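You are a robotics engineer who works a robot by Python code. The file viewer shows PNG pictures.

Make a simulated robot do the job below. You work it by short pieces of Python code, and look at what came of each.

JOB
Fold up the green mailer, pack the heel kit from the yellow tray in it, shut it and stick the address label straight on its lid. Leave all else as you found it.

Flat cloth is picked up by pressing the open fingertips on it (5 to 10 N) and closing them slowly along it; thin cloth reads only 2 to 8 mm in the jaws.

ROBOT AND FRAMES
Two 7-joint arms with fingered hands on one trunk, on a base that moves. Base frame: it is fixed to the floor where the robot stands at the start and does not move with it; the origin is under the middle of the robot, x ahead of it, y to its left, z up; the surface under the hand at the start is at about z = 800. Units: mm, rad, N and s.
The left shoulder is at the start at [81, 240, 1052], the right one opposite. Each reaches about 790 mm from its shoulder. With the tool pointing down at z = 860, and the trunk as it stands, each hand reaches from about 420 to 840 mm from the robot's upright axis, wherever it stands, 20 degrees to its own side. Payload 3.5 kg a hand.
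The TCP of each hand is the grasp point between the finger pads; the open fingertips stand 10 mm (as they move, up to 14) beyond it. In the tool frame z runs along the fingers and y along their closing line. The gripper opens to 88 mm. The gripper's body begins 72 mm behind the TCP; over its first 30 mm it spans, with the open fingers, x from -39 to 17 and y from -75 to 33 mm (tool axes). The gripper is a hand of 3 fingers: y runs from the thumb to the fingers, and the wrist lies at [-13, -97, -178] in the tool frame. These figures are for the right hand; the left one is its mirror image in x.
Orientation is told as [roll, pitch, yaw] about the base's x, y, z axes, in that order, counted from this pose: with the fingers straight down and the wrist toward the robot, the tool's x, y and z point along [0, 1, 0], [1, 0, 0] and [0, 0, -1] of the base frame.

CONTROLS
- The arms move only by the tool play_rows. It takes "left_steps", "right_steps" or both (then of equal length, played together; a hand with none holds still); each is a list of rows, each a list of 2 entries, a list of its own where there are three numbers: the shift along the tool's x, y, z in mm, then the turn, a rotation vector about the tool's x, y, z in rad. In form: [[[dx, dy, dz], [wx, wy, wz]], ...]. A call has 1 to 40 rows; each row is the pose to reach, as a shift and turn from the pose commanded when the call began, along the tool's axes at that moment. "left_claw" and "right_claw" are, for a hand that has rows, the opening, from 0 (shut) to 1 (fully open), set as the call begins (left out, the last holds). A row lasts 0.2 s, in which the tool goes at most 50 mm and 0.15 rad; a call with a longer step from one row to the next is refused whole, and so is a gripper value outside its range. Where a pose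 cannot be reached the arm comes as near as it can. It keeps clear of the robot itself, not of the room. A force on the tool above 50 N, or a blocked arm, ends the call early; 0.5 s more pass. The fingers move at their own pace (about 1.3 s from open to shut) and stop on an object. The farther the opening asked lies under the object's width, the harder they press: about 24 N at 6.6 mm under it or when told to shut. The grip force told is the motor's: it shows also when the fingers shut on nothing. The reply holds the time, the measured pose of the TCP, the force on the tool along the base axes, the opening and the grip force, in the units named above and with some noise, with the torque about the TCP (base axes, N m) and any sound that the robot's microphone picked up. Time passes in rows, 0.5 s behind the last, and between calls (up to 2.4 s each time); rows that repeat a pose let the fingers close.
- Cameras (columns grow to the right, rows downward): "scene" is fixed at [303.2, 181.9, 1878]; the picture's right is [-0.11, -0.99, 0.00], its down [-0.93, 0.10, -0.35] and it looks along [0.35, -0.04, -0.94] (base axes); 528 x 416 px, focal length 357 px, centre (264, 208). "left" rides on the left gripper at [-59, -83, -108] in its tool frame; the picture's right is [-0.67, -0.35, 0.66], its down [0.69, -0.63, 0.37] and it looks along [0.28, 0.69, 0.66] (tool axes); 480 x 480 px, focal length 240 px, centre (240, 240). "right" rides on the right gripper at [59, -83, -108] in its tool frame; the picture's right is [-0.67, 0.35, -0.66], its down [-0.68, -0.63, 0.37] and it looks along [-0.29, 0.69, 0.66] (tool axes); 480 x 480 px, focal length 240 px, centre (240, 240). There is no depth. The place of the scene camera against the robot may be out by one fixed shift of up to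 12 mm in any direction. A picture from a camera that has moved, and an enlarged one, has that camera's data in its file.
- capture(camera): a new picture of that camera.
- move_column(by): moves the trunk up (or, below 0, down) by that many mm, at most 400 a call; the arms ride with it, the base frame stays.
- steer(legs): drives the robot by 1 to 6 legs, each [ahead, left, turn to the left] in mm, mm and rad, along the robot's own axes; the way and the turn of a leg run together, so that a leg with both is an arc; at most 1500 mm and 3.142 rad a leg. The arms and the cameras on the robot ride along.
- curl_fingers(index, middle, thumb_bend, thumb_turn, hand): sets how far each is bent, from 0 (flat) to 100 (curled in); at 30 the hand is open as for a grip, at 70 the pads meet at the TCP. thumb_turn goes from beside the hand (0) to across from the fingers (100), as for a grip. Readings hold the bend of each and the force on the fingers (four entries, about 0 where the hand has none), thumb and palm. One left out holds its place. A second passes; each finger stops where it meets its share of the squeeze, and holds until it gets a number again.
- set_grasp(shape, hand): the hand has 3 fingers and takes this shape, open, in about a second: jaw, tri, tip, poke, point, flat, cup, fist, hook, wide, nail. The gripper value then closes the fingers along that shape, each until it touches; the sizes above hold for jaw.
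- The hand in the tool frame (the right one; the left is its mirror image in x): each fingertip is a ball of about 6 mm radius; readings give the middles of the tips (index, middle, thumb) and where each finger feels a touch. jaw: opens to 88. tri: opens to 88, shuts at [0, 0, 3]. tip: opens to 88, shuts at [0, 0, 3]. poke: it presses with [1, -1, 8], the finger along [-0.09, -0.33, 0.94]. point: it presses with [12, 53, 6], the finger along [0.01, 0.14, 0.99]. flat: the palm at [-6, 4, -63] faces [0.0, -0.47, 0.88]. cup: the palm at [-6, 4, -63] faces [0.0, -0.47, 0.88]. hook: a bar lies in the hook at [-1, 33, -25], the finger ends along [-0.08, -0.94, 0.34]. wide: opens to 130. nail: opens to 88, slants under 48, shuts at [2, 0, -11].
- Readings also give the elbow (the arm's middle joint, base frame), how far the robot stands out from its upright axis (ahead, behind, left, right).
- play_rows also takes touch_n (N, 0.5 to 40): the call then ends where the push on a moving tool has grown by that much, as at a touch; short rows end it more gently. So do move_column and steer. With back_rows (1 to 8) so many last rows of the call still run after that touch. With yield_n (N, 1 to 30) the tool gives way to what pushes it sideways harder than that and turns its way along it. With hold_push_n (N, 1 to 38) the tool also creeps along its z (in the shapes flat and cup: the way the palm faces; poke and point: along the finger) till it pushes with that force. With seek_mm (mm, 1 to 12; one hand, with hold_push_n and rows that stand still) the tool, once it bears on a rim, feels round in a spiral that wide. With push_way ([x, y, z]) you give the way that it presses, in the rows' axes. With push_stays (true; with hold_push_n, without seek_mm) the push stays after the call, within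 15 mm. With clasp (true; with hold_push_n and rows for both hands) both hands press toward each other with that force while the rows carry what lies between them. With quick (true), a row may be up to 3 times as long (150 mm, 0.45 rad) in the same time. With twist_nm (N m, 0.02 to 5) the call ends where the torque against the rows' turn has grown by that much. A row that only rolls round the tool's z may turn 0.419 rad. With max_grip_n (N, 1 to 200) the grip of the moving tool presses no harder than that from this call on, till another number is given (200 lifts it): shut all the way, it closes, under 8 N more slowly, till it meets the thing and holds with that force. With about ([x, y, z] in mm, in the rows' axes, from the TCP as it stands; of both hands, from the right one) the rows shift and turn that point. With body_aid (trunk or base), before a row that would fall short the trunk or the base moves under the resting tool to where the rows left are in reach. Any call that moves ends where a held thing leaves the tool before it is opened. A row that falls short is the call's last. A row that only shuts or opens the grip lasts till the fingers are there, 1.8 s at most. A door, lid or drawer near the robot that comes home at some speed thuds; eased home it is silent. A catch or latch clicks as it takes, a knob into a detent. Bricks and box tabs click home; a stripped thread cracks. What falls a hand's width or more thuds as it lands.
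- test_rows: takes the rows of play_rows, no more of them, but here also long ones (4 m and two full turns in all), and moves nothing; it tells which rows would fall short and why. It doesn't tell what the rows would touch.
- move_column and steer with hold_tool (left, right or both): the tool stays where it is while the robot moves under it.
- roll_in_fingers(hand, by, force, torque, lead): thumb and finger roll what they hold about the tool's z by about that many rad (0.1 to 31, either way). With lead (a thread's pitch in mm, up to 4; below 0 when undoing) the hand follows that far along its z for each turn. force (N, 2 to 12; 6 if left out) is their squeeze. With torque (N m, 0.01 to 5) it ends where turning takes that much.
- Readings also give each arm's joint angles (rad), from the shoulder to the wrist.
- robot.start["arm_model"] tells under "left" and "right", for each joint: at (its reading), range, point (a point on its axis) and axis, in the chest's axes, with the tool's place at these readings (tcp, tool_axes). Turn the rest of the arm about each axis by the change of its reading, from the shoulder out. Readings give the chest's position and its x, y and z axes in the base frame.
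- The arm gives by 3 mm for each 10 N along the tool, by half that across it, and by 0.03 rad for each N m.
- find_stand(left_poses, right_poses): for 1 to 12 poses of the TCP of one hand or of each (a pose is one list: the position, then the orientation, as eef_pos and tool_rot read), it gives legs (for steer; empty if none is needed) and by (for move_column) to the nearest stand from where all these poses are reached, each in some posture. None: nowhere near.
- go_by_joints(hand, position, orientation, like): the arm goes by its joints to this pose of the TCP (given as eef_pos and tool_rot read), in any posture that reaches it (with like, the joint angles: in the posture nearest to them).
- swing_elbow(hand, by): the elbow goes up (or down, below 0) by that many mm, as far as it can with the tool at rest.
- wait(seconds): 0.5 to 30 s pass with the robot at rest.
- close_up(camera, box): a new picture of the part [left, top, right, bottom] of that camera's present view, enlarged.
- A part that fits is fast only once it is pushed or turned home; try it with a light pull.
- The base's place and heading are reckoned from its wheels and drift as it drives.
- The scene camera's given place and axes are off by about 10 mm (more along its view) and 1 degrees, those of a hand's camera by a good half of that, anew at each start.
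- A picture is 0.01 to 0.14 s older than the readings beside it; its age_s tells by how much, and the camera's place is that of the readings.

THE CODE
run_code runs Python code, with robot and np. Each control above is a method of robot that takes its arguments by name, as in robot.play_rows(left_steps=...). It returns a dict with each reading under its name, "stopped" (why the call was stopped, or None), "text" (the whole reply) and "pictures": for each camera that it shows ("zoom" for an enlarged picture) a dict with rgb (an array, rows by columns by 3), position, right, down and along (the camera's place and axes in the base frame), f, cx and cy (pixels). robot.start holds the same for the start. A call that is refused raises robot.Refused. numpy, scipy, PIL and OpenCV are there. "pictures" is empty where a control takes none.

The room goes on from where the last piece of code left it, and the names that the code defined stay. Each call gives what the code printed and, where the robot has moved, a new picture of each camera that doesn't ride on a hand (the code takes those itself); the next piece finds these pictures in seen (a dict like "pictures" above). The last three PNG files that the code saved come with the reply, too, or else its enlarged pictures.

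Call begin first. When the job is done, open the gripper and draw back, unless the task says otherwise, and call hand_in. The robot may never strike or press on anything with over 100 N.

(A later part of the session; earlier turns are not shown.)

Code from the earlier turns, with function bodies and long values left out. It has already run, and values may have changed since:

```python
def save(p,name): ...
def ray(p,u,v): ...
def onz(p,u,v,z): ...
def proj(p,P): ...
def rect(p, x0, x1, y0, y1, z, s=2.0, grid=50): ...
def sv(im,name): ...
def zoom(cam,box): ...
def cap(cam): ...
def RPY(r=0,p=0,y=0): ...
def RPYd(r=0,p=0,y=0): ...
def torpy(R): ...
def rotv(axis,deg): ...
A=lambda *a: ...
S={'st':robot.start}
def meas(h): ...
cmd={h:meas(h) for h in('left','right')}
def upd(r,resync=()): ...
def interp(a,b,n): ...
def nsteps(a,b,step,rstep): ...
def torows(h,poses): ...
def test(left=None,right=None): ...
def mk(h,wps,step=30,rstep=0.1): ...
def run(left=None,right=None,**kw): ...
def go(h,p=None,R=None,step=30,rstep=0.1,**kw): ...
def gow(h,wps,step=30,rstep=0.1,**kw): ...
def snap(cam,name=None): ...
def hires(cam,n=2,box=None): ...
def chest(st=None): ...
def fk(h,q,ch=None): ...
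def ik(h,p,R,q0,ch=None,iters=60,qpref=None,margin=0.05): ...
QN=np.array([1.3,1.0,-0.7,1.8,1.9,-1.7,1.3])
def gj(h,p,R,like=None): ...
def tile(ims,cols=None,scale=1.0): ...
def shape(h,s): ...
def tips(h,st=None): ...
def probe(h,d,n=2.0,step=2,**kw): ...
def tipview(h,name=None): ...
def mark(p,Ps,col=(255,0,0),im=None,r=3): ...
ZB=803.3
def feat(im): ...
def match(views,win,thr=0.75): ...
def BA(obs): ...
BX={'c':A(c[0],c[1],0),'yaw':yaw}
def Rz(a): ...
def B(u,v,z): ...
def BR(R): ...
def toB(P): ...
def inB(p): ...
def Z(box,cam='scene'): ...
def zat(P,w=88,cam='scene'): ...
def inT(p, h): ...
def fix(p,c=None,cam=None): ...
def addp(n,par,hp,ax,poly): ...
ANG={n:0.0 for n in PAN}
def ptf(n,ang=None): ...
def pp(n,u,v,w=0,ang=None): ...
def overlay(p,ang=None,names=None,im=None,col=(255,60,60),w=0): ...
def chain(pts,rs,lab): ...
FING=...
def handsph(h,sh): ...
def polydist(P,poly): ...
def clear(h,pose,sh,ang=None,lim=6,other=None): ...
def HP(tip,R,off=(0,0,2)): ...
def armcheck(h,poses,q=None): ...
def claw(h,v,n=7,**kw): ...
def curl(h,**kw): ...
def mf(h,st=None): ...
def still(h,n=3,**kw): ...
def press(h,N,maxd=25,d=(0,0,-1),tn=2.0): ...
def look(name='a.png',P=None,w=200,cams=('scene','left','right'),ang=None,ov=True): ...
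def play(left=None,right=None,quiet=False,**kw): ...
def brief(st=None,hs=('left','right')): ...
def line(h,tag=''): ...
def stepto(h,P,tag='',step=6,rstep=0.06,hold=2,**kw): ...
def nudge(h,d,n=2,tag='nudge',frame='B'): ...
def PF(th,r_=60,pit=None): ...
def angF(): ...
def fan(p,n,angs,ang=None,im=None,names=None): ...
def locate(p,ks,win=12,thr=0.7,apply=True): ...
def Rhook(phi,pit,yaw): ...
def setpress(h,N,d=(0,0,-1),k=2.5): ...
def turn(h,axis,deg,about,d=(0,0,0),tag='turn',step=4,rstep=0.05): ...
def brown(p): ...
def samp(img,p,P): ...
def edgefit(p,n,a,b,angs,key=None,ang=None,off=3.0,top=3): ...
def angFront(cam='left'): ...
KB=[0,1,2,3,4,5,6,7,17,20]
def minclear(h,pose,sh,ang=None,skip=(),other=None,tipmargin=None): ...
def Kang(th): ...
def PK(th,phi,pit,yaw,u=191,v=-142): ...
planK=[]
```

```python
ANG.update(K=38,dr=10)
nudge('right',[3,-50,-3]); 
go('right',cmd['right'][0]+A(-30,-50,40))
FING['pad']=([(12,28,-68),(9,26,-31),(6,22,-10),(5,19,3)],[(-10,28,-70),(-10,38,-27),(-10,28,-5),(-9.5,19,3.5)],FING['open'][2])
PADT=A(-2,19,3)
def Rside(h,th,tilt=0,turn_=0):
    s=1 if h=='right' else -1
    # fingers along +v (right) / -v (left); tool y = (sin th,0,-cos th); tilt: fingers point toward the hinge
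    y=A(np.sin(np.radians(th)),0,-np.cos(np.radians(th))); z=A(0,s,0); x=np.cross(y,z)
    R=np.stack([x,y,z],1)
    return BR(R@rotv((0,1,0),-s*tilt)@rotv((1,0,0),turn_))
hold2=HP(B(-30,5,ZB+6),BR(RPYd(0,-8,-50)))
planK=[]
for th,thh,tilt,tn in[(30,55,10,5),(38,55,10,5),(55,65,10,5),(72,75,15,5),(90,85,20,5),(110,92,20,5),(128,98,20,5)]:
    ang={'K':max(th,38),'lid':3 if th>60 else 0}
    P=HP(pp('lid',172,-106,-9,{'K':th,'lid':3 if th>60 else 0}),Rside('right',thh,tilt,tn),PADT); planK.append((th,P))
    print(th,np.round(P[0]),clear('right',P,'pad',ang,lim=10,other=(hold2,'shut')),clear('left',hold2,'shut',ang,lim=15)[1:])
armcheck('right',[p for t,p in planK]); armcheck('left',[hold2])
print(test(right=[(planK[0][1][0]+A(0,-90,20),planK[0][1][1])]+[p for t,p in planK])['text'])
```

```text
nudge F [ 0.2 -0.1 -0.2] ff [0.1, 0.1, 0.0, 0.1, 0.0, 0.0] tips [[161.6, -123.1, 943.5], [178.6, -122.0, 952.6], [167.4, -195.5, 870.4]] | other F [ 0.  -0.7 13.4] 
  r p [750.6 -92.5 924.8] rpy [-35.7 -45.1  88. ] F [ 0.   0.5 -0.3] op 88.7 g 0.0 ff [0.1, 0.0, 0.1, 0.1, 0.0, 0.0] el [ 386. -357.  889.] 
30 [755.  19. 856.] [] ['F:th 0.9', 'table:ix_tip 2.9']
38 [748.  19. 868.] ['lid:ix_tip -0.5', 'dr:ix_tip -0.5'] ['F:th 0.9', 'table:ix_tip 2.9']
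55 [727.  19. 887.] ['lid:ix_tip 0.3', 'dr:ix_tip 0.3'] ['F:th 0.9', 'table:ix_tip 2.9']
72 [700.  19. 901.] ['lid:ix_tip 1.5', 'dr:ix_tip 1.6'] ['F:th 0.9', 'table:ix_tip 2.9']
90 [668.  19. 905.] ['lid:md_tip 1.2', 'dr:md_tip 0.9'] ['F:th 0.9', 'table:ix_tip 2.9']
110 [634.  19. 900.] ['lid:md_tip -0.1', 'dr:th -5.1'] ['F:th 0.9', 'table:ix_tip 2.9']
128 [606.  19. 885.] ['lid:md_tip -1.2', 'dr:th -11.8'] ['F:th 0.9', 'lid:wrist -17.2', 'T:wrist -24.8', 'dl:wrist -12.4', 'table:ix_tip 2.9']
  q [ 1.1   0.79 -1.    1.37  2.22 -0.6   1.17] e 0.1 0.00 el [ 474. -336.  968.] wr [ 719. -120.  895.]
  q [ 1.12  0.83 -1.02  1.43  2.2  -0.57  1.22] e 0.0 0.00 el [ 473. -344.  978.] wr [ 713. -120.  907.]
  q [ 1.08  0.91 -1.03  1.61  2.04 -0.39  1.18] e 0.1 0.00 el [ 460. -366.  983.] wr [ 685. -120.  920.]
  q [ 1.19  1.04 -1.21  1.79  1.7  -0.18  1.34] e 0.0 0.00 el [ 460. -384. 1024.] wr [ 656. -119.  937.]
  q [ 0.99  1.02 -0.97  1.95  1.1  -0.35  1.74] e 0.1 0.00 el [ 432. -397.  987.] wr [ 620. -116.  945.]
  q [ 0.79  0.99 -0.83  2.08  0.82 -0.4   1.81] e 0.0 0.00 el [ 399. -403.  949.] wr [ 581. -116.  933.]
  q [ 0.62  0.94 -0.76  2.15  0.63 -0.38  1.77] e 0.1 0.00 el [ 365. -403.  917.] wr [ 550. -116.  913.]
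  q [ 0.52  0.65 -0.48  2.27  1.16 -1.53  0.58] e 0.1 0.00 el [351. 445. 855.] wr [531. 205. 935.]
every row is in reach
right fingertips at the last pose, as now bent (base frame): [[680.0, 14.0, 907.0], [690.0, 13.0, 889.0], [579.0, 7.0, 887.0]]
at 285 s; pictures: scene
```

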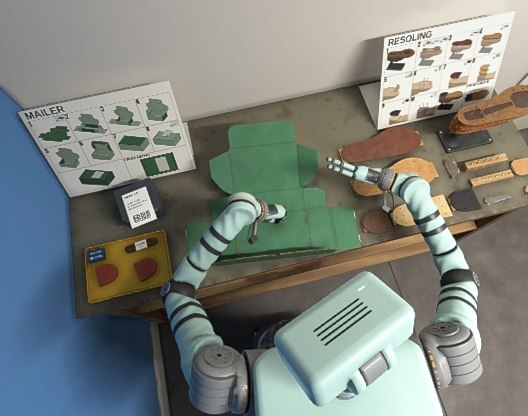

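```python
go('left',cmd['left'][0]+A(0,0,25),step=8)
hold2=HP(B(-28,97,ZB+6),BR(RPYd(0,-33,-88)))
for K in(72,100,128): print(K,clear('left',hold2,'shut',{'K':K,'lid':4},lim=15))
armcheck('left',[hold2])
pre=(planK[0][1][0]+A(-10,-100,25),planK[0][1][1])
shape('right','jaw')
curl('right',index=57,middle=57,thumb_bend=8)
r=upd(robot.wait(seconds=1.5)); print(r['right_fingertips'],r['right_bend'])
```

```text
l p [648.7 114.7 830.8] rpy [  0.3   0.3 -74.4] F [ 0.5  0.4 -0.1] op 0.0 g 9.4 ff [0.0, 0.1, 0.0, 0.1, 0.1, 0.1] el [452. 411. 912.] 
72 ['base:ix_tip -0.5', 'Sl:th 9.0', 'table:ix_tip 2.5']
100 ['base:ix_tip -0.5', 'Sl:th 9.0', 'table:ix_tip 2.5']
128 ['base:ix_tip -0.5', 'lid:md 10.8', 'dl:palm 6.2', 'Sl:th 9.0', 'table:ix_tip 2.5']
  q [ 0.35  0.73 -0.1   1.8   2.35 -1.56 -0.76] e 0.0 0.00 el [309. 481. 863.] wr [584. 354. 889.]
jaw [[5.1, 50.2, 2.1], [-9.1, 51.0, 3.1], [-0.1, -48.4, 1.5]] [31.0, 29.0, 33.0, 99.0] 80.3
right curl [[5.0, 22.3, 4.4], [-9.9, 21.3, 3.1], [-1.1, -61.9, -3.7]] [55.0, 56.0, 13.0, 97.0]
[[5.0, 21.2, 3.3], [-9.9, 21.3, 3.1], [-1.1, -61.9, -3.7]] [56.0, 56.0, 11.0, 97.0]
at 290 s; pictures: scene
```

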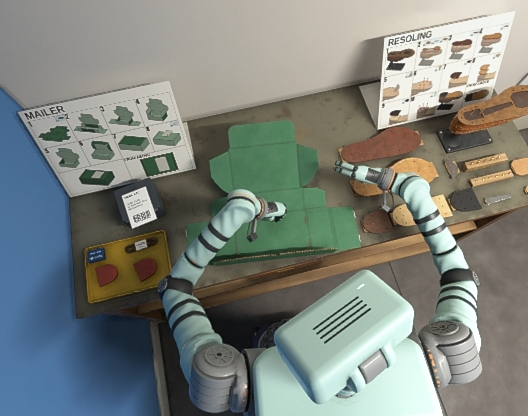

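```python
FING['pad']=([(12,28,-68),(9,27,-31),(6,24,-10),(5,21,3)],[(-10,28,-70),(-10,39,-27),(-10,30,-5),(-10,21,3.2)],[(10,-22,-85),(5,-44,-49),(2,-55,-21),(-1,-62,-3.7)])
PADT=A(-2.5,21,3)
def pathcheck(h,rows,sh,ang=None,lim=6,other=None):
    bad=[(i,c) for i,P in enumerate(rows) for c in [clear(h,P,sh,ang,lim,other)] if c]
    print(' path',h,len(rows),'rows; close:',bad[:3],'...',bad[-2:] if len(bad)>3 else ''); return bad
rows=mk('left',[(hold2[0]+A(0,0,55),hold2[1])],20,0.08); pathcheck('left',rows,'shut')
run(left=rows)
if S['st']['left_elbow'][2]<960: upd(robot.swing_elbow(hand='left',by=80)); brief(hs=['left'])
planK=[]
for th,thh,tilt,tn in[(30,55,10,3),(38,55,10,3),(55,65,12,3),(72,77,15,3),(90,88,15,0),(110,100,15,0),(128,108,15,0)]:
    ang={'K':max(th,38),'lid':3 if th>60 else 0}
    P=HP(pp('lid',168,-104,-8.5,{'K':th,'lid':3 if th>60 else 0}),Rside('right',thh,tilt,tn),PADT); planK.append((th,P))
    print(th,np.round(P[0]),clear('right',P,'pad',ang,lim=10,other=(hold2,'shut')))
pre=(planK[0][1][0]+A(0,-100,10),planK[0][1][1])
rows=mk('right',[pre],20,0.1); pathcheck('right',rows,'pad'); print(test(right=rows+[p for t,p in planK])['text'])
armcheck('right',rows[::4]+[p for t,p in planK])
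```

```text
path left 8 rows; close: [] ... 
  l p [578.2 226.1 866.9] rpy [  0.  -33.3 -87.7] F [-0.4 -0.2  0.6] op 0.0 g 10.2 ff [0.0, 0.2, 0.1, 0.1, 0.1, 0.1] el [321. 486. 872.] 
  l p [577.7 226.6 866.7] rpy [ -0.1 -33.3 -88.1] F [0.  0.2 0.3] op 0.0 g 9.7 ff [0.0, 0.0, 0.0, 0.1, 0.1, 0.0] el [326. 542. 944.] 
30 [749.  22. 856.] []
38 [743.  22. 867.] ['lid:ix_tip -1.2', 'dr:ix_tip -0.6']
55 [722.  22. 886.] ['K:md_tip 9.8', 'lid:ix_tip -0.3', 'dr:ix_tip 0.3']
72 [696.  22. 897.] ['K:md_tip 9.3', 'lid:ix_tip 0.7', 'dr:md_tip 1.3']
90 [666.  23. 900.] ['K:md_tip 8.9', 'lid:md_tip 0.4', 'dr:md_tip 0.4']
110 [633.  23. 892.] ['K:md_tip 8.7', 'lid:md_tip -0.6', 'dr:md_tip -0.6']
128 [606.  22. 877.] ['F:th_tip 6.8', 'K:md_tip 8.7', 'lid:md_tip -1.7', 'eFr:th_tip 7.1', 'dr:md_tip -1.8']
 path right 25 rows; close: [] ... 
every row is in reach
right fingertips at the last pose, as now bent (base frame): [[624.0, 27.0, 888.0], [629.0, 23.0, 874.0], [545.0, 19.0, 858.0]]
  q [ 0.66  0.72 -0.22  1.65  2.11 -0.81 -1.11] e 0.0 0.00 el [ 390. -360.  891.] wr [ 679. -216.  960.]
  q [ 0.7   0.81 -0.35  1.65  2.05 -0.67 -0.7 ] e 0.0 0.00 el [ 395. -378.  912.] wr [ 683. -214.  957.]
  q [ 0.77  0.91 -0.5   1.64  2.03 -0.56 -0.28] e 0.0 0.00 el [ 404. -392.  938.] wr [ 688. -213.  952.]
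  q [ 0.85  0.98 -0.65  1.61  2.06 -0.52  0.11] e 0.0 0.00 el [ 415. -400.  962.] wr [ 695. -213.  945.]
  q [ 0.93  1.01 -0.78  1.56  2.16 -0.54  0.45] e 0.1 0.00 el [ 425. -401.  979.] wr [ 701. -214.  935.]
  q [ 0.98  1.02 -0.88  1.5   2.3  -0.6   0.74] e 0.1 0.00 el [ 434. -398.  988.] wr [ 706. -215.  922.]
  q [ 1.03  1.01 -0.96  1.43  2.46 -0.69  1.01] e 0.0 0.00 el [ 441. -392.  992.] wr [ 710. -216.  908.]
  q [ 1.18  0.85 -1.16  1.44  2.24 -0.44  1.17] e 0.0 0.00 el [ 480. -345.  992.] wr [ 710. -116.  898.]
  q [ 1.21  0.89 -1.19  1.5   2.22 -0.41  1.22] e 0.0 0.00 el [ 480. -352. 1004.] wr [ 703. -116.  909.]
  q [ 1.25  0.98 -1.28  1.66  2.03 -0.21  1.21] e 0.0 0.00 el [ 475. -369. 1025.] wr [ 678. -115.  924.]
  q [ 1.55  1.07 -1.73  1.84  1.91  0.23  1.09] e 0.0 0.00 el [ 486. -368. 1096.] wr [ 646. -114.  933.]
  q [ 1.65  1.06 -1.94  2.    2.02  0.65  0.63] e 0.0 0.00 el [ 490. -363. 1115.] wr [ 603. -110.  925.]
  q [ 1.56  1.06 -1.95  2.09  1.86  0.9   0.35] e 0.2 0.00 el [ 485. -369. 1092.] wr [ 566. -110.  903.]
  q [ 1.45  1.04 -1.94  2.11  1.7   1.05  0.17] e 0.0 0.00 el [ 481. -372. 1063.] wr [ 539. -110.  879.]
at 294 s; pictures: scene
```

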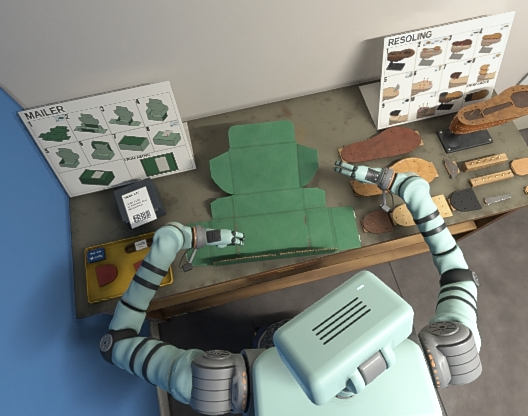

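```python
run(right=rows)
go('left',hold2[0]+A(0,0,8),hold2[1],step=12)
press('left',18)
zz=Z([170,125,380,290]); locate(zz,KB,6)
rows=mk('right',[planK[0][1]],10,0.1); pathcheck('right',rows,'pad')
run(right=rows); line('right')
look()
```

```text
r p [749.  -77.8 865.8] rpy [81.7 35.6  3.3] F [ 0.5  0.  -0.4] op 70.0 g 0.1 ff [0.0, 0.0, 0.1, 0.0, 0.1, 0.0] el [ 438. -397.  995.] 
  l p [575.3 228.2 818.5] rpy [ -0.2 -32.8 -88.1] F [ 0.1 -0.4  0.9] op 0.0 g 9.9 ff [0.0, 0.1, 0.0, 0.0, 0.0, 0.1] el [319. 530. 921.] 
 touch tips [[-34.6, 96.0, 811.7], [-21.0, 97.6, 812.9], [-28.8, 101.0, 810.6]]
 pressed left [-1.54  3.7  17.03] [0.1, 0.0, 0.0, 0.0, 21.7, 0.1] [[-34.6, 95.9, 809.7], [-19.1, 98.6, 808.5], [-28.1, 100.7, 810.7]]
locate n 8 d [-0.06 -0.36] deg 0.01 res [0.2 0.2 0.9 1.4 0.2 0.6 1.9 1.2]
 path right 10 rows; close: [] ... 
  r p [748.7  20.4 856.7] rpy [82.3 35.5  3.7] F [ 0.8  0.5 -0.9] op 70.1 g 0.1 ff [0.0, 0.1, 0.0, 0.0, 0.0, 0.1] el [ 475. -349.  989.] 
 F [ 0.8  0.5 -0.9] ff [0.0, 0.1, 0.0, 0.0, 0.0, 0.1] tips [[163.5, -103.3, 848.1], [155.1, -106.0, 836.0], [92.9, -117.1, 892.9]] | other F [-1.4  2.5 16.1]
at 309 s; pictures: scene, a.png
```

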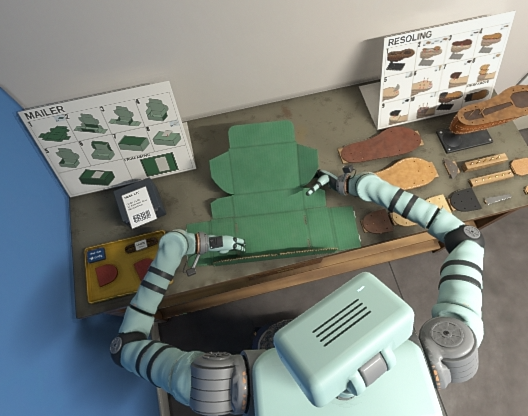

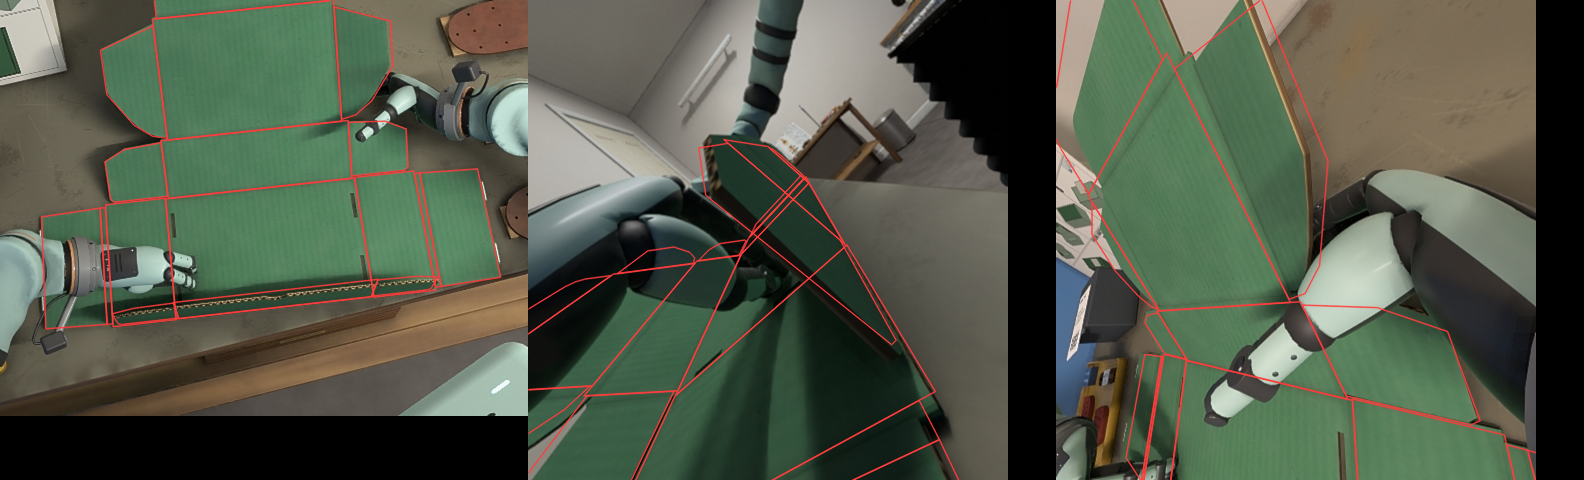

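```python
ANG['dr']=16
def PK2(th):
    xs=[30,38,55,72,90,110,128,135]
    thh=np.interp(th,xs,[55,55,65,77,88,100,108,110]); tilt=np.interp(th,xs,[10,10,12,15,15,15,15,15]); tn=np.interp(th,xs,[3,3,3,3,0,0,0,0])
    return HP(pp('lid',168,-104,-8.5,{'K':th,'lid':3 if th>60 else 0}),Rside('right',thh,tilt,tn),PADT)
for th in(40,55,72,90,107):
    r=stepto('right',PK2(th),str(th),step=6,rstep=0.06); print('     ',r.get('right_touch'),r['right_elbow'])
    if np.linalg.norm(mf('right'))>10: break
look(ang={'K':104,'lid':3})
```

```text
40 F [ 0.2 -0.2 -0.5] ff [0.8, 0.0, 0.0, 0.0, 0.0, 0.1] tips [[156.4, -102.0, 860.1], [148.3, -104.9, 847.9], [85.2, -116.3, 903.6]] | other F [-1.6  3.2 16.5] 
      [[6.6, 16.1, 2.8], None, None] [476.0, -352.1, 999.9]
55 F [ 0.4 -0.2 -1.6] ff [1.6, 0.0, 0.0, 0.1, 0.1, 0.0] tips [[136.5, -102.8, 878.8], [130.6, -106.7, 866.7], [59.7, -118.0, 912.2]] | other F [-1.9  2.5 16.2] 
      [[4.9, 18.3, 3.8], None, None] [472.5, -372.7, 1021.9]
72 F [ 1.7 -1.3 -1.3] ff [1.8, 0.4, 0.0, 0.0, 0.0, 0.0] tips [[112.0, -101.4, 893.6], [108.8, -106.0, 880.7], [30.1, -116.6, 911.0]] | other F [-2.7  1.7 17.3] 
      [[5.4, 18.0, 4.4], [-9.3, 16.3, 4.0], None] [484.6, -367.5, 1101.8]
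90 F [ 1.7 -0.7 -0.8] ff [1.5, 0.2, 0.0, 0.0, 0.0, 0.1] tips [[83.6, -103.8, 900.7], [83.0, -106.2, 887.7], [-1.5, -113.6, 900.6]] | other F [-3.5  0.1 16.5] 
      [[5.2, 17.1, 2.5], None, None] [486.3, -366.4, 1114.2]
107 F [2.1 0.8 0.6] ff [1.0, 0.8, 0.0, 0.1, 0.0, 0.0] tips [[51.4, -101.9, 901.0], [54.7, -104.8, 886.6], [-30.0, -112.5, 884.8]] | other F [-3.1 -0.5 16.6] 
      [[5.7, 16.1, 3.4], [-8.6, 16.5, 4.3], None] [480.9, -375.2, 1090.1]
at 318 s; pictures: scene, a.png
```

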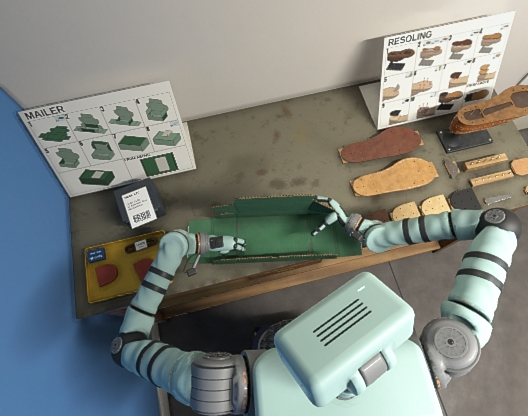

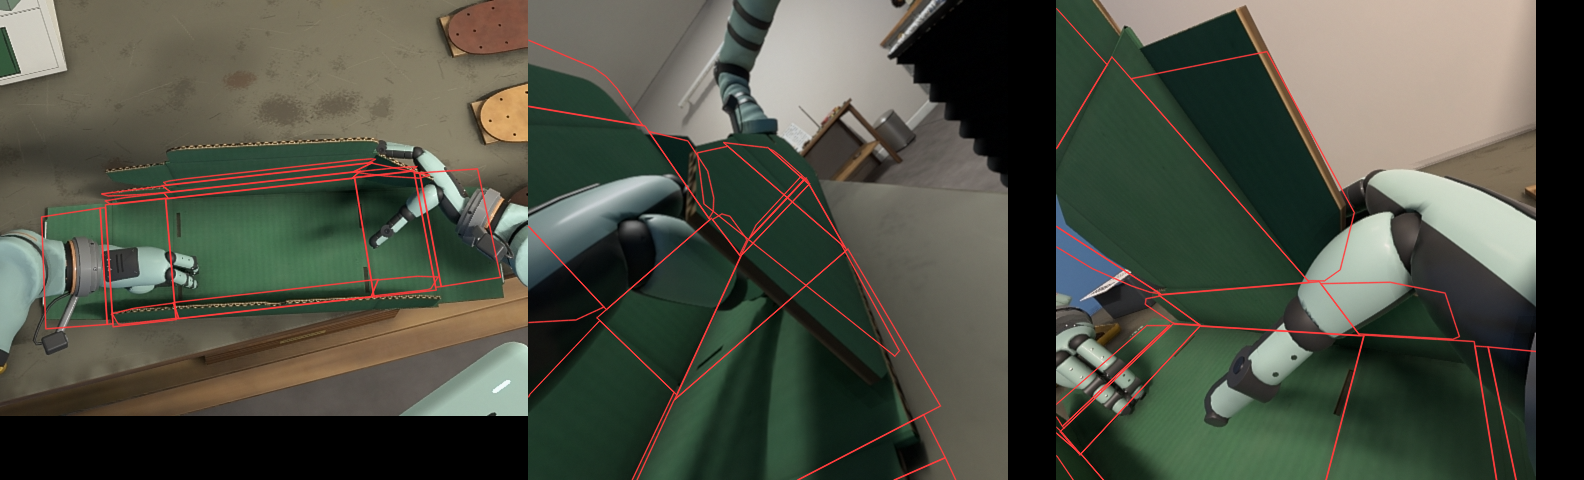

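```python
setpress('left',26)
stepto('right',PK2(95),'95')
BX['yaw']-=np.radians(3); BX['c']=BX['c']+A(-5,0,0)
zz=Z([170,170,380,290]); locate(zz,[0,1,2,3,4,5,6,7,17,18,19],10,0.6); print(BX)
look(ang={'K':88,'lid':0})
```

```text
! left off by [-1.3 -0.8 10.2] 0.011
   ! left off by [-1.3 -0.8 10.2] 0.011
   ! left off by [ 0.7  0.8 12.3] 0.011
   ! left off by [ 0.7  0.8 12.3] 0.011
 pressed left [-2.79 -0.53 23.9 ] [0.1, 19.8, 0.0, 0.0, 18.3, 0.1] [[-35.4, 95.1, 810.4], [-19.4, 96.9, 810.2], [-28.7, 99.6, 811.4]]
95 F [ 0.7  0.1 -0.3] ff [0.6, 0.0, 0.0, 0.0, 0.0, 0.0] tips [[72.1, -102.9, 904.0], [73.9, -105.9, 888.8], [-10.9, -111.5, 897.1]] | other F [-2.8 -0.3 23.2] 
locate n 6 d [-1.83 -3.68] deg -0.68 res [0.6 8.6 1.2 0.6 0.4 4.6]
{'c': array([597.5 , 124.79,   0.  ]), 'yaw': np.float64(-0.06112000626779791)}
at 324 s; pictures: scene, a.png
```

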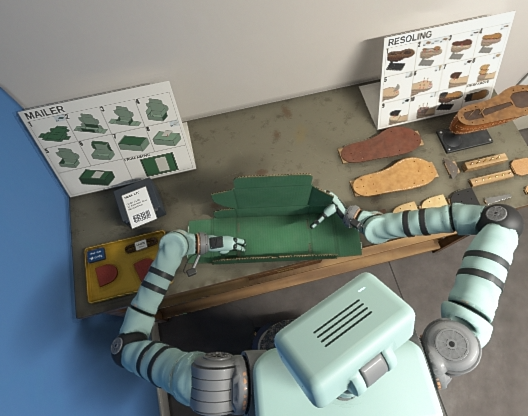

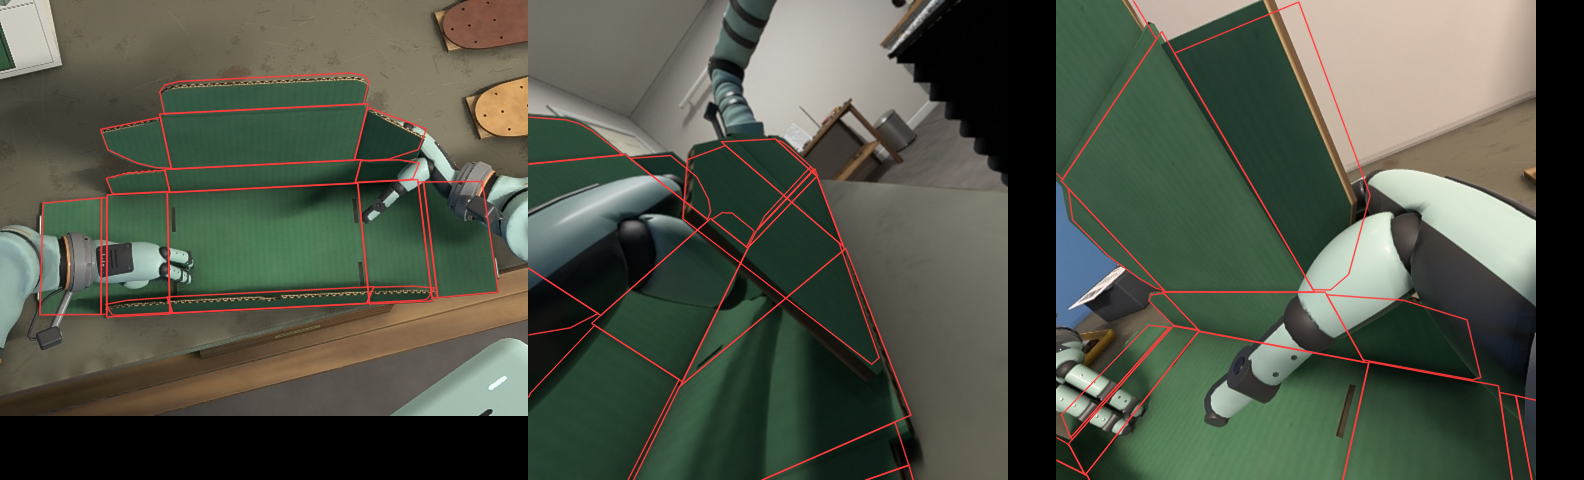

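```python
ANG.update(dr=23,F=88)
def PK2(th,u=168):
    xs=[30,38,55,72,90,110,128,135]
    thh=np.interp(th,xs,[55,55,65,77,88,100,110,113]); tilt=np.interp(th,xs,[10,10,12,15,15,13,12,12]); tn=np.interp(th,xs,[3,3,3,3,0,0,0,0])
    return HP(pp('lid',u,-104,-8.5,{'K':th,'lid':2 if th>60 else 0}),Rside('right',thh,tilt,tn),PADT)
for th in(95,110,120,132): print(th,clear('right',PK2(th,165),'pad',{'K':th-2,'lid':2},lim=10),clear('left',meas('left'),'shut',{'K':th-2,'lid':2},lim=15))
rows=mk('right',[PK2(92),PK2(102,167),PK2(112,166),PK2(122,165),PK2(131,164)],8,0.08)
r=run(right=rows+[rows[-1]],quiet=True); line('right')
look('b.png',ang={'K':127,'lid':2})
for th in(115,100,85):
    stepto('right',PK2(th,166),str(th),step=8)
look(ang={'K':90,'lid':0})
```

```text
95 ['K:md_tip 5.3', 'lid:md_tip -2.6', 'eKr:md_tip 9.2', 'dr:md_tip -2.6'] ['base:ix_tip 0.9', 'Sl:th 8.5', 'table:ix_tip 3.9']
110 ['K:md_tip 5.1', 'lid:md_tip -3.4', 'eKr:md 9.2', 'dr:md_tip -3.3'] ['base:ix_tip 0.9', 'Sl:th 8.5', 'table:ix_tip 3.9']
120 ['K:md_tip 5.1', 'lid:md_tip -3.9', 'eKr:md 8.7', 'dr:md_tip -3.9'] ['base:ix_tip 0.9', 'Sl:th 8.5', 'table:ix_tip 3.9']
132 ['F:th_tip 9.2', 'K:md_tip 5.2', 'lid:md_tip -4.6', 'eFr:th_tip 9.4', 'eKr:md 8.1', 'dr:md_tip -4.6'] ['base:ix_tip 0.9', 'lid:md 12.1', 'dl:palm 4.4', 'Sl:th 8.5', 'table:ix_tip 3.9']
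 F [ 1.1 -0.6  2. ] ff [0.4, 2.2, 0.0, 0.0, 0.6, 0.0] tips [[14.5, -101.4, 882.1], [25.9, -106.2, 864.8], [-59.7, -111.6, 845.8]] | other F [-3.8  0.1 23.7] 
115 F [ 0.4 -1.2  1.8] ff [0.0, 2.6, 0.1, 0.0, 0.1, 0.0] tips [[16.7, -101.7, 882.6], [20.6, -102.9, 868.3], [-57.4, -111.8, 846.2]] | other F [ 0.4 -0.6  2.7] ['stopped in row 2 (right hand): the held thing left the tool; the commanded pose is now the measured one']
100 F [0.6 0.2 0.3] ff [0.5, 0.1, 0.1, 0.1, 0.0, 0.0] tips [[63.5, -103.6, 903.3], [66.2, -107.3, 888.6], [-18.3, -113.8, 892.2]] | other F [-0.1 -0.2  2.8] 
85 F [-0.1  0.  -0.4] ff [0.0, 0.0, 0.1, 0.1, 0.0, 0.0] tips [[88.3, -103.1, 902.0], [88.6, -107.1, 887.0], [6.0, -115.0, 904.4]] | other F [-0.2  0.7  3.3]
at 333 s; pictures: scene, b.png, a.png
```

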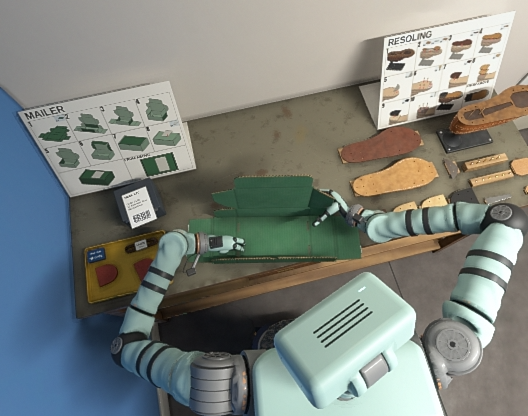

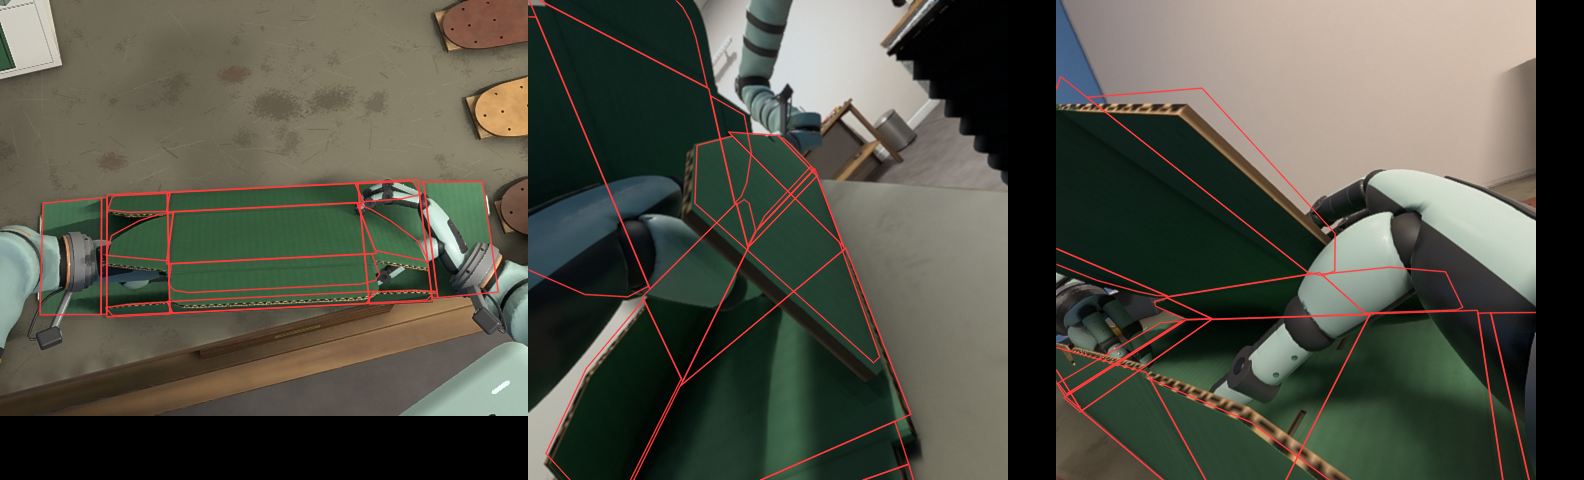

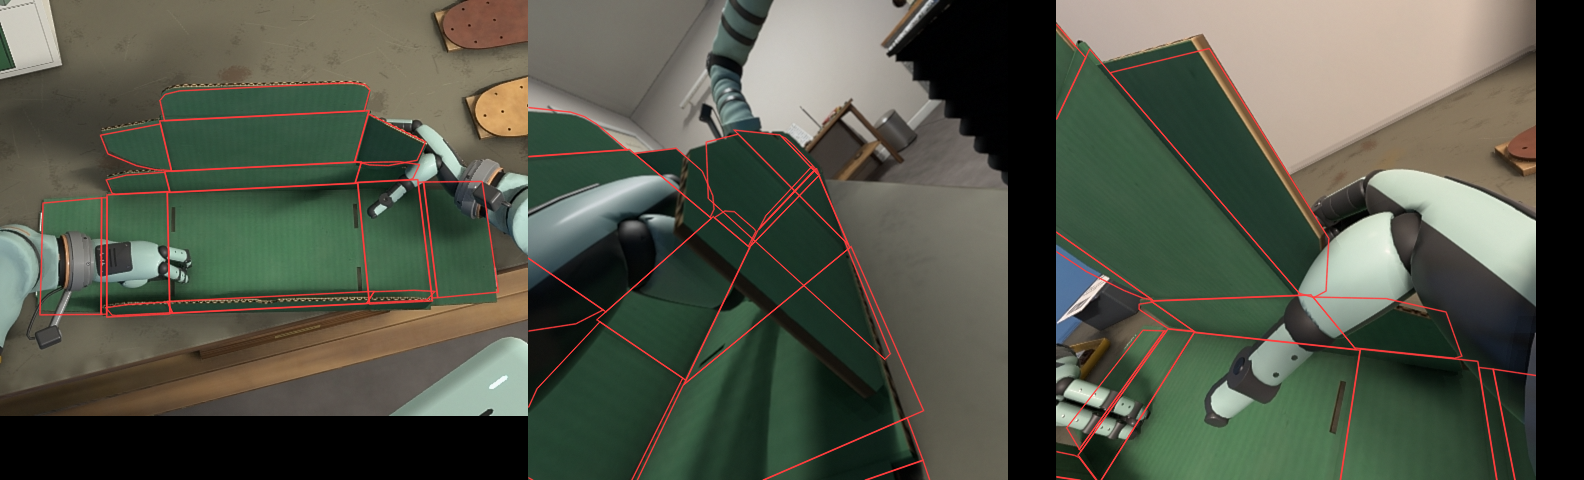

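```python
nudge('right',[3,-95,10])
go('right',cmd['right'][0]+A(0,-30,50))
nudge('left',[0,0,20]); nudge('left',[10,50,50])
go('left',B(-10,230,930),BR(RPYd(0,-10,-70)))
BX['yaw']-=np.radians(2); BX['c']=BX['c']+A(-4,0,0)
zz=Z([170,150,380,290]); locate(zz,[0,1,2,3,4,5,6,7,17,18,19,20],10,0.6); locate(zz,[0,1,2,3,4,5,6,7,17,18,19,20],3,0.6); print(BX)
ANG.update(K=88,lid=0)
pl=fix(hires('left',2)); 
print('F',angFront('scene'),edgefit(pl,'F',(-147.3,-110),(-147.3,110),np.arange(60,110,0.25)))
print('K by tuck',edgefit(zz,'T',(359,-80),(359,80),np.arange(70,110,0.25),key='K'))
sv(tile([overlay(zz),overlay(pl)]),'a.png')
```

```text
nudge F [-0.4 -0.3 -0.5] ff [0.0, 0.1, 0.0, 0.0, 0.1, 0.1] tips [[90.2, -197.2, 911.8], [90.5, -201.2, 896.8], [6.6, -208.9, 914.6]] | other F [ 1.3 -0.1  4.6] 
  r p [ 655.7 -111.2  957.5] rpy [75.3  5.6 -2.5] F [ 0.1 -0.4 -0.2] op 68.0 g 0.1 ff [0.1, 0.0, 0.1, 0.1, 0.0, 0.0] el [ 376. -453. 1155.] 
   ! left off by [ 0.5  0.9 10.3] 0.011
nudge F [-0.1 -0.4  0.4] ff [0.0, 0.1, 0.0, 0.1, 0.0, 0.1] tips [[-34.1, 101.6, 828.1], [-20.2, 100.0, 829.0], [-27.4, 102.5, 828.8]] | other F [0.1 0.  0.1] 
nudge F [-0.4  0.4  0.2] ff [0.0, 0.1, 0.0, 0.0, 0.0, 0.0] tips [[-21.7, 152.0, 879.2], [-8.1, 149.3, 880.0], [-15.7, 151.5, 881.6]] | other F [ 0.2  0.3 -0. ] 
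  l p [601.2 354.8 930.3] rpy [  0.  -10.3 -73.4] F [-0.6  0.6  0.1] op 0.0 g 9.9 ff [0.0, 0.1, 0.1, 0.0, 0.1, 0.1] el [ 306.  582. 1071.] 
locate n 10 d [0.65 1.57] deg 0.24 res [ 0.3  1.3  0.3  1.9  0.7  0.5  0.3  4.7 10.4  5. ]
locate n 8 d [0.19 0.06] deg 0.03 res [0.1 0.9 0.3 1.8 0.5 0.3 0.5 2.6]
{'c': array([594.49, 126.33,   0.  ]), 'yaw': np.float64(-0.09127959809440778)}
F (86.8, 0.099) (88.8, 0.081)
K by tuck (88.8, 0.027)
at 347 s; pictures: scene, a.png
```

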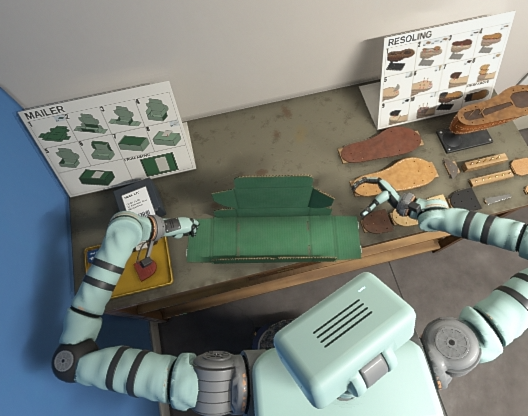

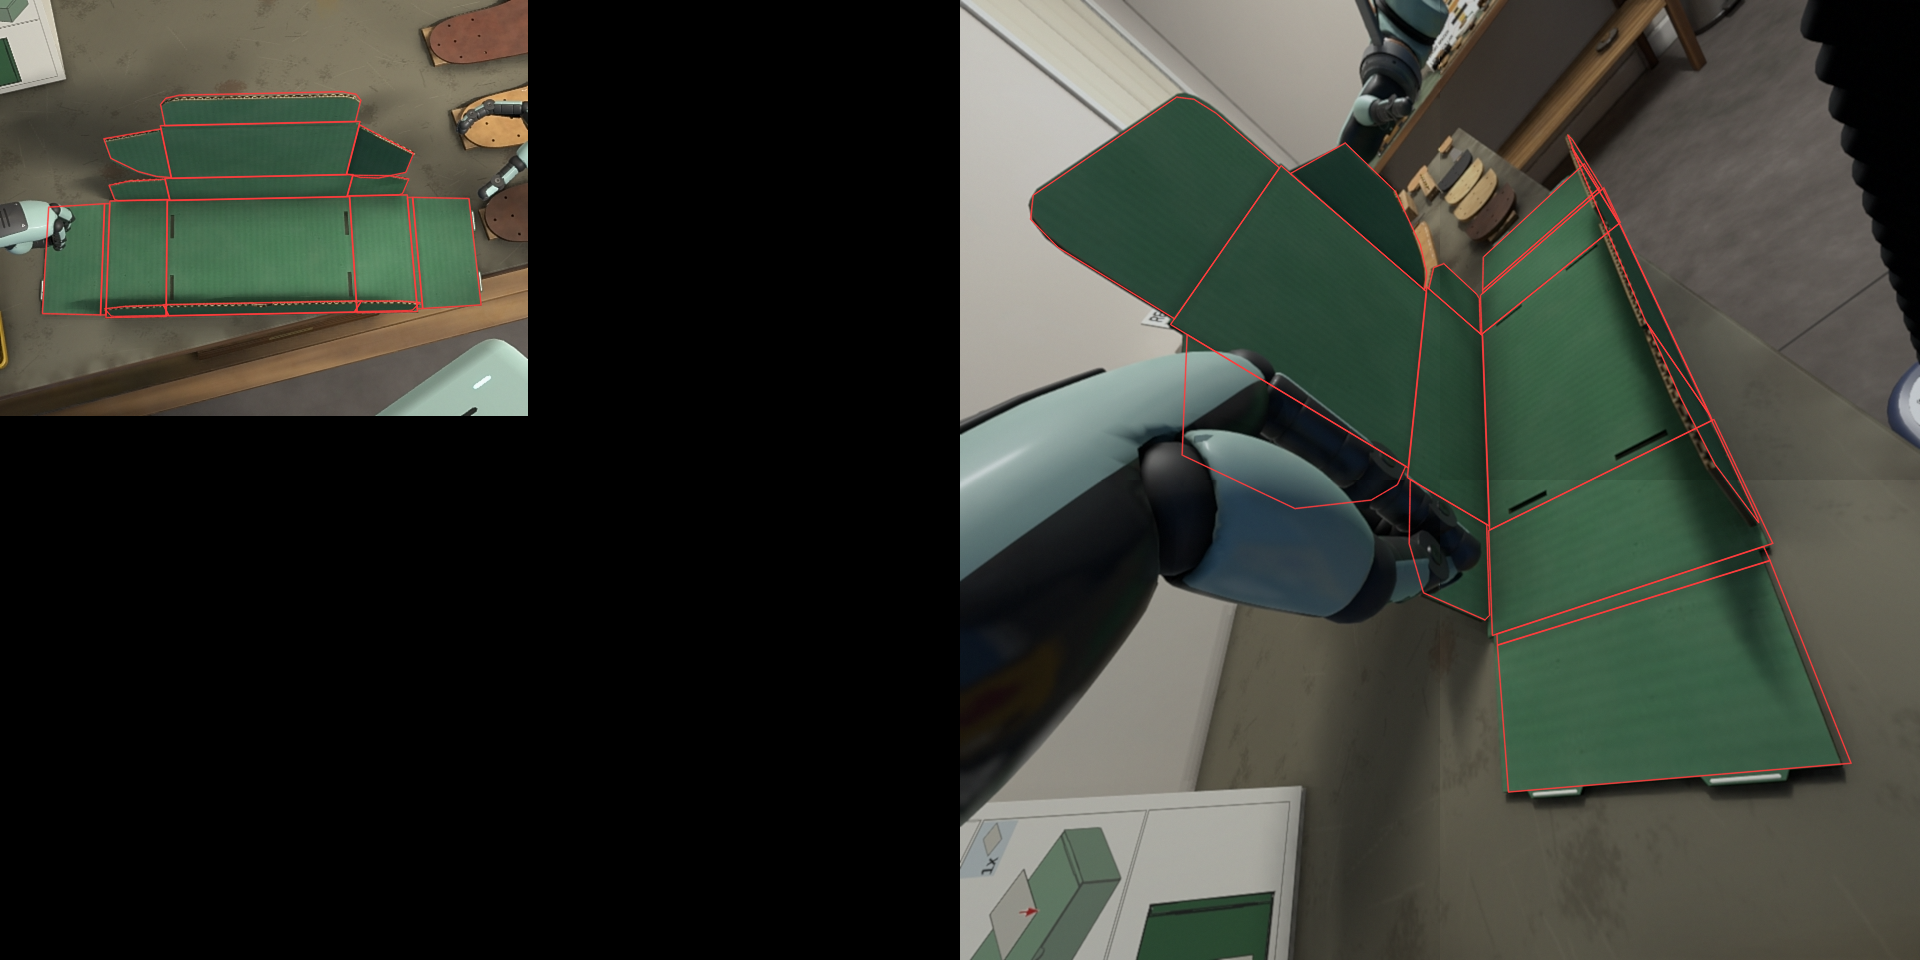

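```python
ANG.update(K=88,lid=0,F=88,dr=25)
PKT=A(2,0,3)
def PE(h,n,th,r_=56,hz=32,pit=-38,yaw=None):
    s=1 if n[-1]=='l' else -1; k=1 if n[1]=='K' else -1
    if yaw is None: yaw=(np.interp(th,[0,60,125],[92,80,72]) if k>0 else np.interp(th,[0,60,125],[82,85,90]))
    off=PKT*A(-1 if h=='left' else 1,1,1)
    return HP(pp(n,k*(74.2+hz),s*(112.7+r_),-7.5,{n:th}),BR(RPYd(0,pit,-s*yaw)),off)
holdL=HP(B(-8,20,ZB+6),BR(RPYd(0,0,-70)))
print(clear('left',holdL,'shut',lim=20))
for n in('eFr','eKr'):
    for th in(-15,0,30,60,90,110,128):
        P=PE('right',n,th); print(n,th,np.round(P[0]),clear('right',P,'poke',{n:max(th,0),**({'eFr':92} if n=='eKr' else {})},lim=10,other=(holdL,'shut')))
    armcheck('right',[PE('right',n,th) for th in(-15,60,128)],QN)
print(S['st']['right_joint angles'],S['st']['left_joint angles'])
```

```text
['base:ix_tip -0.0', 'table:ix_tip 3.0']
eFr -15 [484. -31. 835.] ['eFr:md 1.0']
eFr 0 [498. -36. 836.] ['eFr:md -6.3']
eFr 30 [527. -35. 837.] ['eFr:md -3.4']
eFr 60 [552. -20. 838.] ['eFr:ix_tip 0.0']
eFr 90 [566.   6. 838.] ['eFr:ix_tip 0.0']
eFr 110 [567.  26. 838.] ['eFr:ix_tip -0.0']
eFr 128 [562.  43. 838.] ['eFr:ix_tip -0.0']
  q [ 0.18  0.93 -0.44  2.32  1.83 -0.7  -0.71] e 0.0 0.00 el [ 256. -422.  898.] wr [ 466. -163.  902.]
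  q [ 0.42  0.86 -0.49  2.08  2.01 -0.82 -0.75] e 0.0 0.00 el [ 322. -399.  891.] wr [ 541. -152.  904.]
  q [ 0.6   0.73 -0.64  1.98  1.93 -0.83 -0.68] e 0.1 0.00 el [ 371. -358.  881.] wr [563. -90. 904.]
eKr -15 [678. -49. 835.] ['eKr:ix 7.7']
eKr 0 [663. -51. 836.] ['eKr:ix -5.6']
eKr 30 [635. -45. 837.] ['eKr:ix -3.0']
eKr 60 [613. -25. 838.] ['eKr:ix_tip -0.0']
eKr 90 [604.   2. 838.] ['eKr:md -0.9']
eKr 110 [607.  22. 838.] ['eKr:md -3.6']
eKr 128 [614.  38. 838.] ['eFr:th 7.9', 'eKr:md -4.9']
  q [ 0.72  0.58 -0.29  1.43  2.31 -1.45 -0.84] e 0.0 0.00 el [ 408. -321.  882.] wr [ 683. -182.  902.]
  q [ 0.44  0.61 -0.29  1.91  1.92 -1.08 -0.63] e 0.1 0.00 el [ 332. -344.  850.] wr [ 590. -157.  904.]
  q [ 0.46  0.48 -0.41  1.99  1.46 -0.92 -0.36] e 0.0 0.00 el [ 336. -306.  831.] wr [574. -89. 904.]
[1.564, 1.559, -1.787, 2.119, 1.419, 0.33, 1.396] [0.471, 1.501, -0.195, 1.885, 2.527, -1.29, -0.593]
at 347 s; pictures: none, as the robot has not moved
```

```python
PTT=A(12.2,54,0.2)
def mir(h,v): return np.asarray(v)*A(-1 if h=='left' else 1,1,1)
def PE(h,n,th,r_=56,hz=38,pit=-28,yaw=None):
    s=1 if n[-1]=='l' else -1; k=1 if n[1]=='K' else -1
    if yaw is None: yaw=(np.interp(th,[0,60,125],[95,85,78]) if k>0 else np.interp(th,[0,60,125],[80,80,84]))
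    return HP(pp(n,k*(74.2+hz),s*(112.7+r_),-7.5,{n:th}),BR(RPYd(0,pit,-s*yaw)),mir(h,PTT))
for n in('eFr','eKr'):
    for th in(-15,0,30,60,90,110,128):
        P=PE('right',n,th); print(n,th,np.round(P[0]),clear('right',P,'point',{n:max(th,0),**({'eFr':92} if n=='eKr' else {})},lim=10,other=(holdL,'shut')))
    armcheck('right',[PE('right',n,th) for th in(-15,60,128)],QN)
P=PE('right','eFr',-18); P=(P[0]+A(0,-20,90),P[1])
print(test(right=[P,PE('right','eFr',-15),PE('right','eFr',60),PE('right','eFr',128)])['text'])
```

```text
eFr -15 [482. -78. 814.] []
eFr 0 [496. -83. 814.] ['eFr:ix_tip -0.2']
eFr 30 [525. -82. 815.] ['eFr:ix_tip -0.1']
eFr 60 [550. -67. 816.] ['eFr:ix_tip 0.0']
eFr 90 [565. -41. 817.] ['eFr:ix_tip 0.1']
eFr 110 [567. -21. 817.] ['eFr:ix_tip 0.2']
eFr 128 [563.  -4. 816.] ['eFr:ix_tip 0.2']
  q [ 0.1   1.01 -0.34  2.33  1.79 -0.82 -0.58] e 0.0 0.00 el [ 238. -439.  918.] wr [ 463. -197.  902.]
  q [ 0.34  0.94 -0.41  2.13  1.85 -0.89 -0.55] e 0.2 0.00 el [ 300. -420.  906.] wr [ 530. -185.  904.]
  q [ 0.53  0.81 -0.57  2.06  1.73 -0.91 -0.44] e 0.1 0.00 el [ 350. -383.  890.] wr [ 552. -124.  905.]
eKr -15 [688. -95. 814.] []
eKr 0 [674. -97. 814.] ['eKr:ix -0.2']
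eKr 30 [641. -92. 815.] ['eKr:ix_tip 0.2']
eKr 60 [615. -72. 816.] ['eKr:ix_tip 0.2']
eKr 90 [604. -44. 817.] ['eKr:ix_tip 0.1']
eKr 110 [605. -25. 817.] ['eKr:ix_tip 0.1']
eKr 128 [611.  -9. 816.] ['eKr:ix_tip 0.0']
  q [ 0.78  0.65 -0.31  1.32  2.32 -1.61 -0.81] e 0.0 0.00 el [ 423. -334.  903.] wr [ 701. -214.  902.]
  q [ 0.49  0.71 -0.28  1.83  2.02 -1.29 -0.61] e 0.1 0.00 el [ 345. -366.  872.] wr [ 607. -192.  904.]
  q [ 0.5   0.61 -0.38  1.94  1.66 -1.12 -0.38] e 0.0 0.00 el [ 349. -338.  854.] wr [ 588. -127.  905.]
every row is in reach
right fingertips at the last pose, as now bent (base frame): [[562.0, 14.0, 823.0], [577.0, 14.0, 823.0], [553.0, -62.0, 791.0]]
at 349 s; pictures: scene
```

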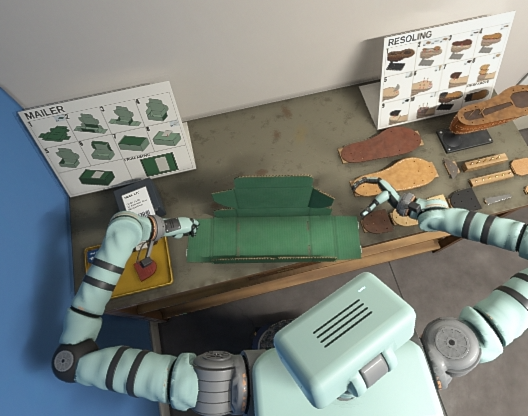

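```python
go('right',A(560,-260,1000))
shape('right','point')
Pa=(A(520,-230,980),PE('right','eFr',0)[1])
q,e,er,pts=ik('right',*Pa,[0.4,1.1,-0.4,2.1,1.8,-0.9,-0.6]); print(q,e,pts[3])
gj('right',*Pa,like=q); print(S['st']['right_joint angles'],S['st']['right_fingertips'])
rows=mk('left',[(holdL[0]+A(0,0,100),holdL[1]),(holdL[0]+A(0,0,10),holdL[1])],20); pathcheck('left',rows,'shut')
run(left=rows)
press('left',12)
P=PE('right','eFr',-15)
rows=mk('right',[(P[0]+A(0,-25,70),P[1]),P],20); pathcheck('right',rows,'point')
run(right=rows); line('right')
look()
```

```text
r p [ 558.9 -259.8 1000.3] rpy [75.2  5.7 -2.6] F [0.3 0.1 0.3] op 68.0 g 0.1 ff [0.0, 0.0, 0.0, 0.0, 0.0, 0.1] el [ 213. -472. 1184.] 
point [[12.3, 53.7, -1.6], [-8.2, -6.9, -45.4], [16.8, 29.7, -24.9]] [28.0, 98.0, 99.0, 57.0] 80.4
[-0.15  1.43  0.43  2.11  2.79 -1.19 -0.78] 0.014597066682838276 [ 218.3  -490.41 1058.2 ]
Traceback (most recent call last):
  File "code60", line 6, in <module>
    gj('right',*Pa,like=q); print(S['st']['right_joint angles'],S['st']['right_fingertips'])
    ~~^^^^^^^^^^^^^^^^^^^^
  File "code13", line 4, in gj
    r=robot.go_by_joints(hand=h,position=[float(x) for x in p],orientation=[float(x) for x in torpy(R)],**kw)
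Refused: it found no way there; nothing moved
at 355 s; pictures: scene
```

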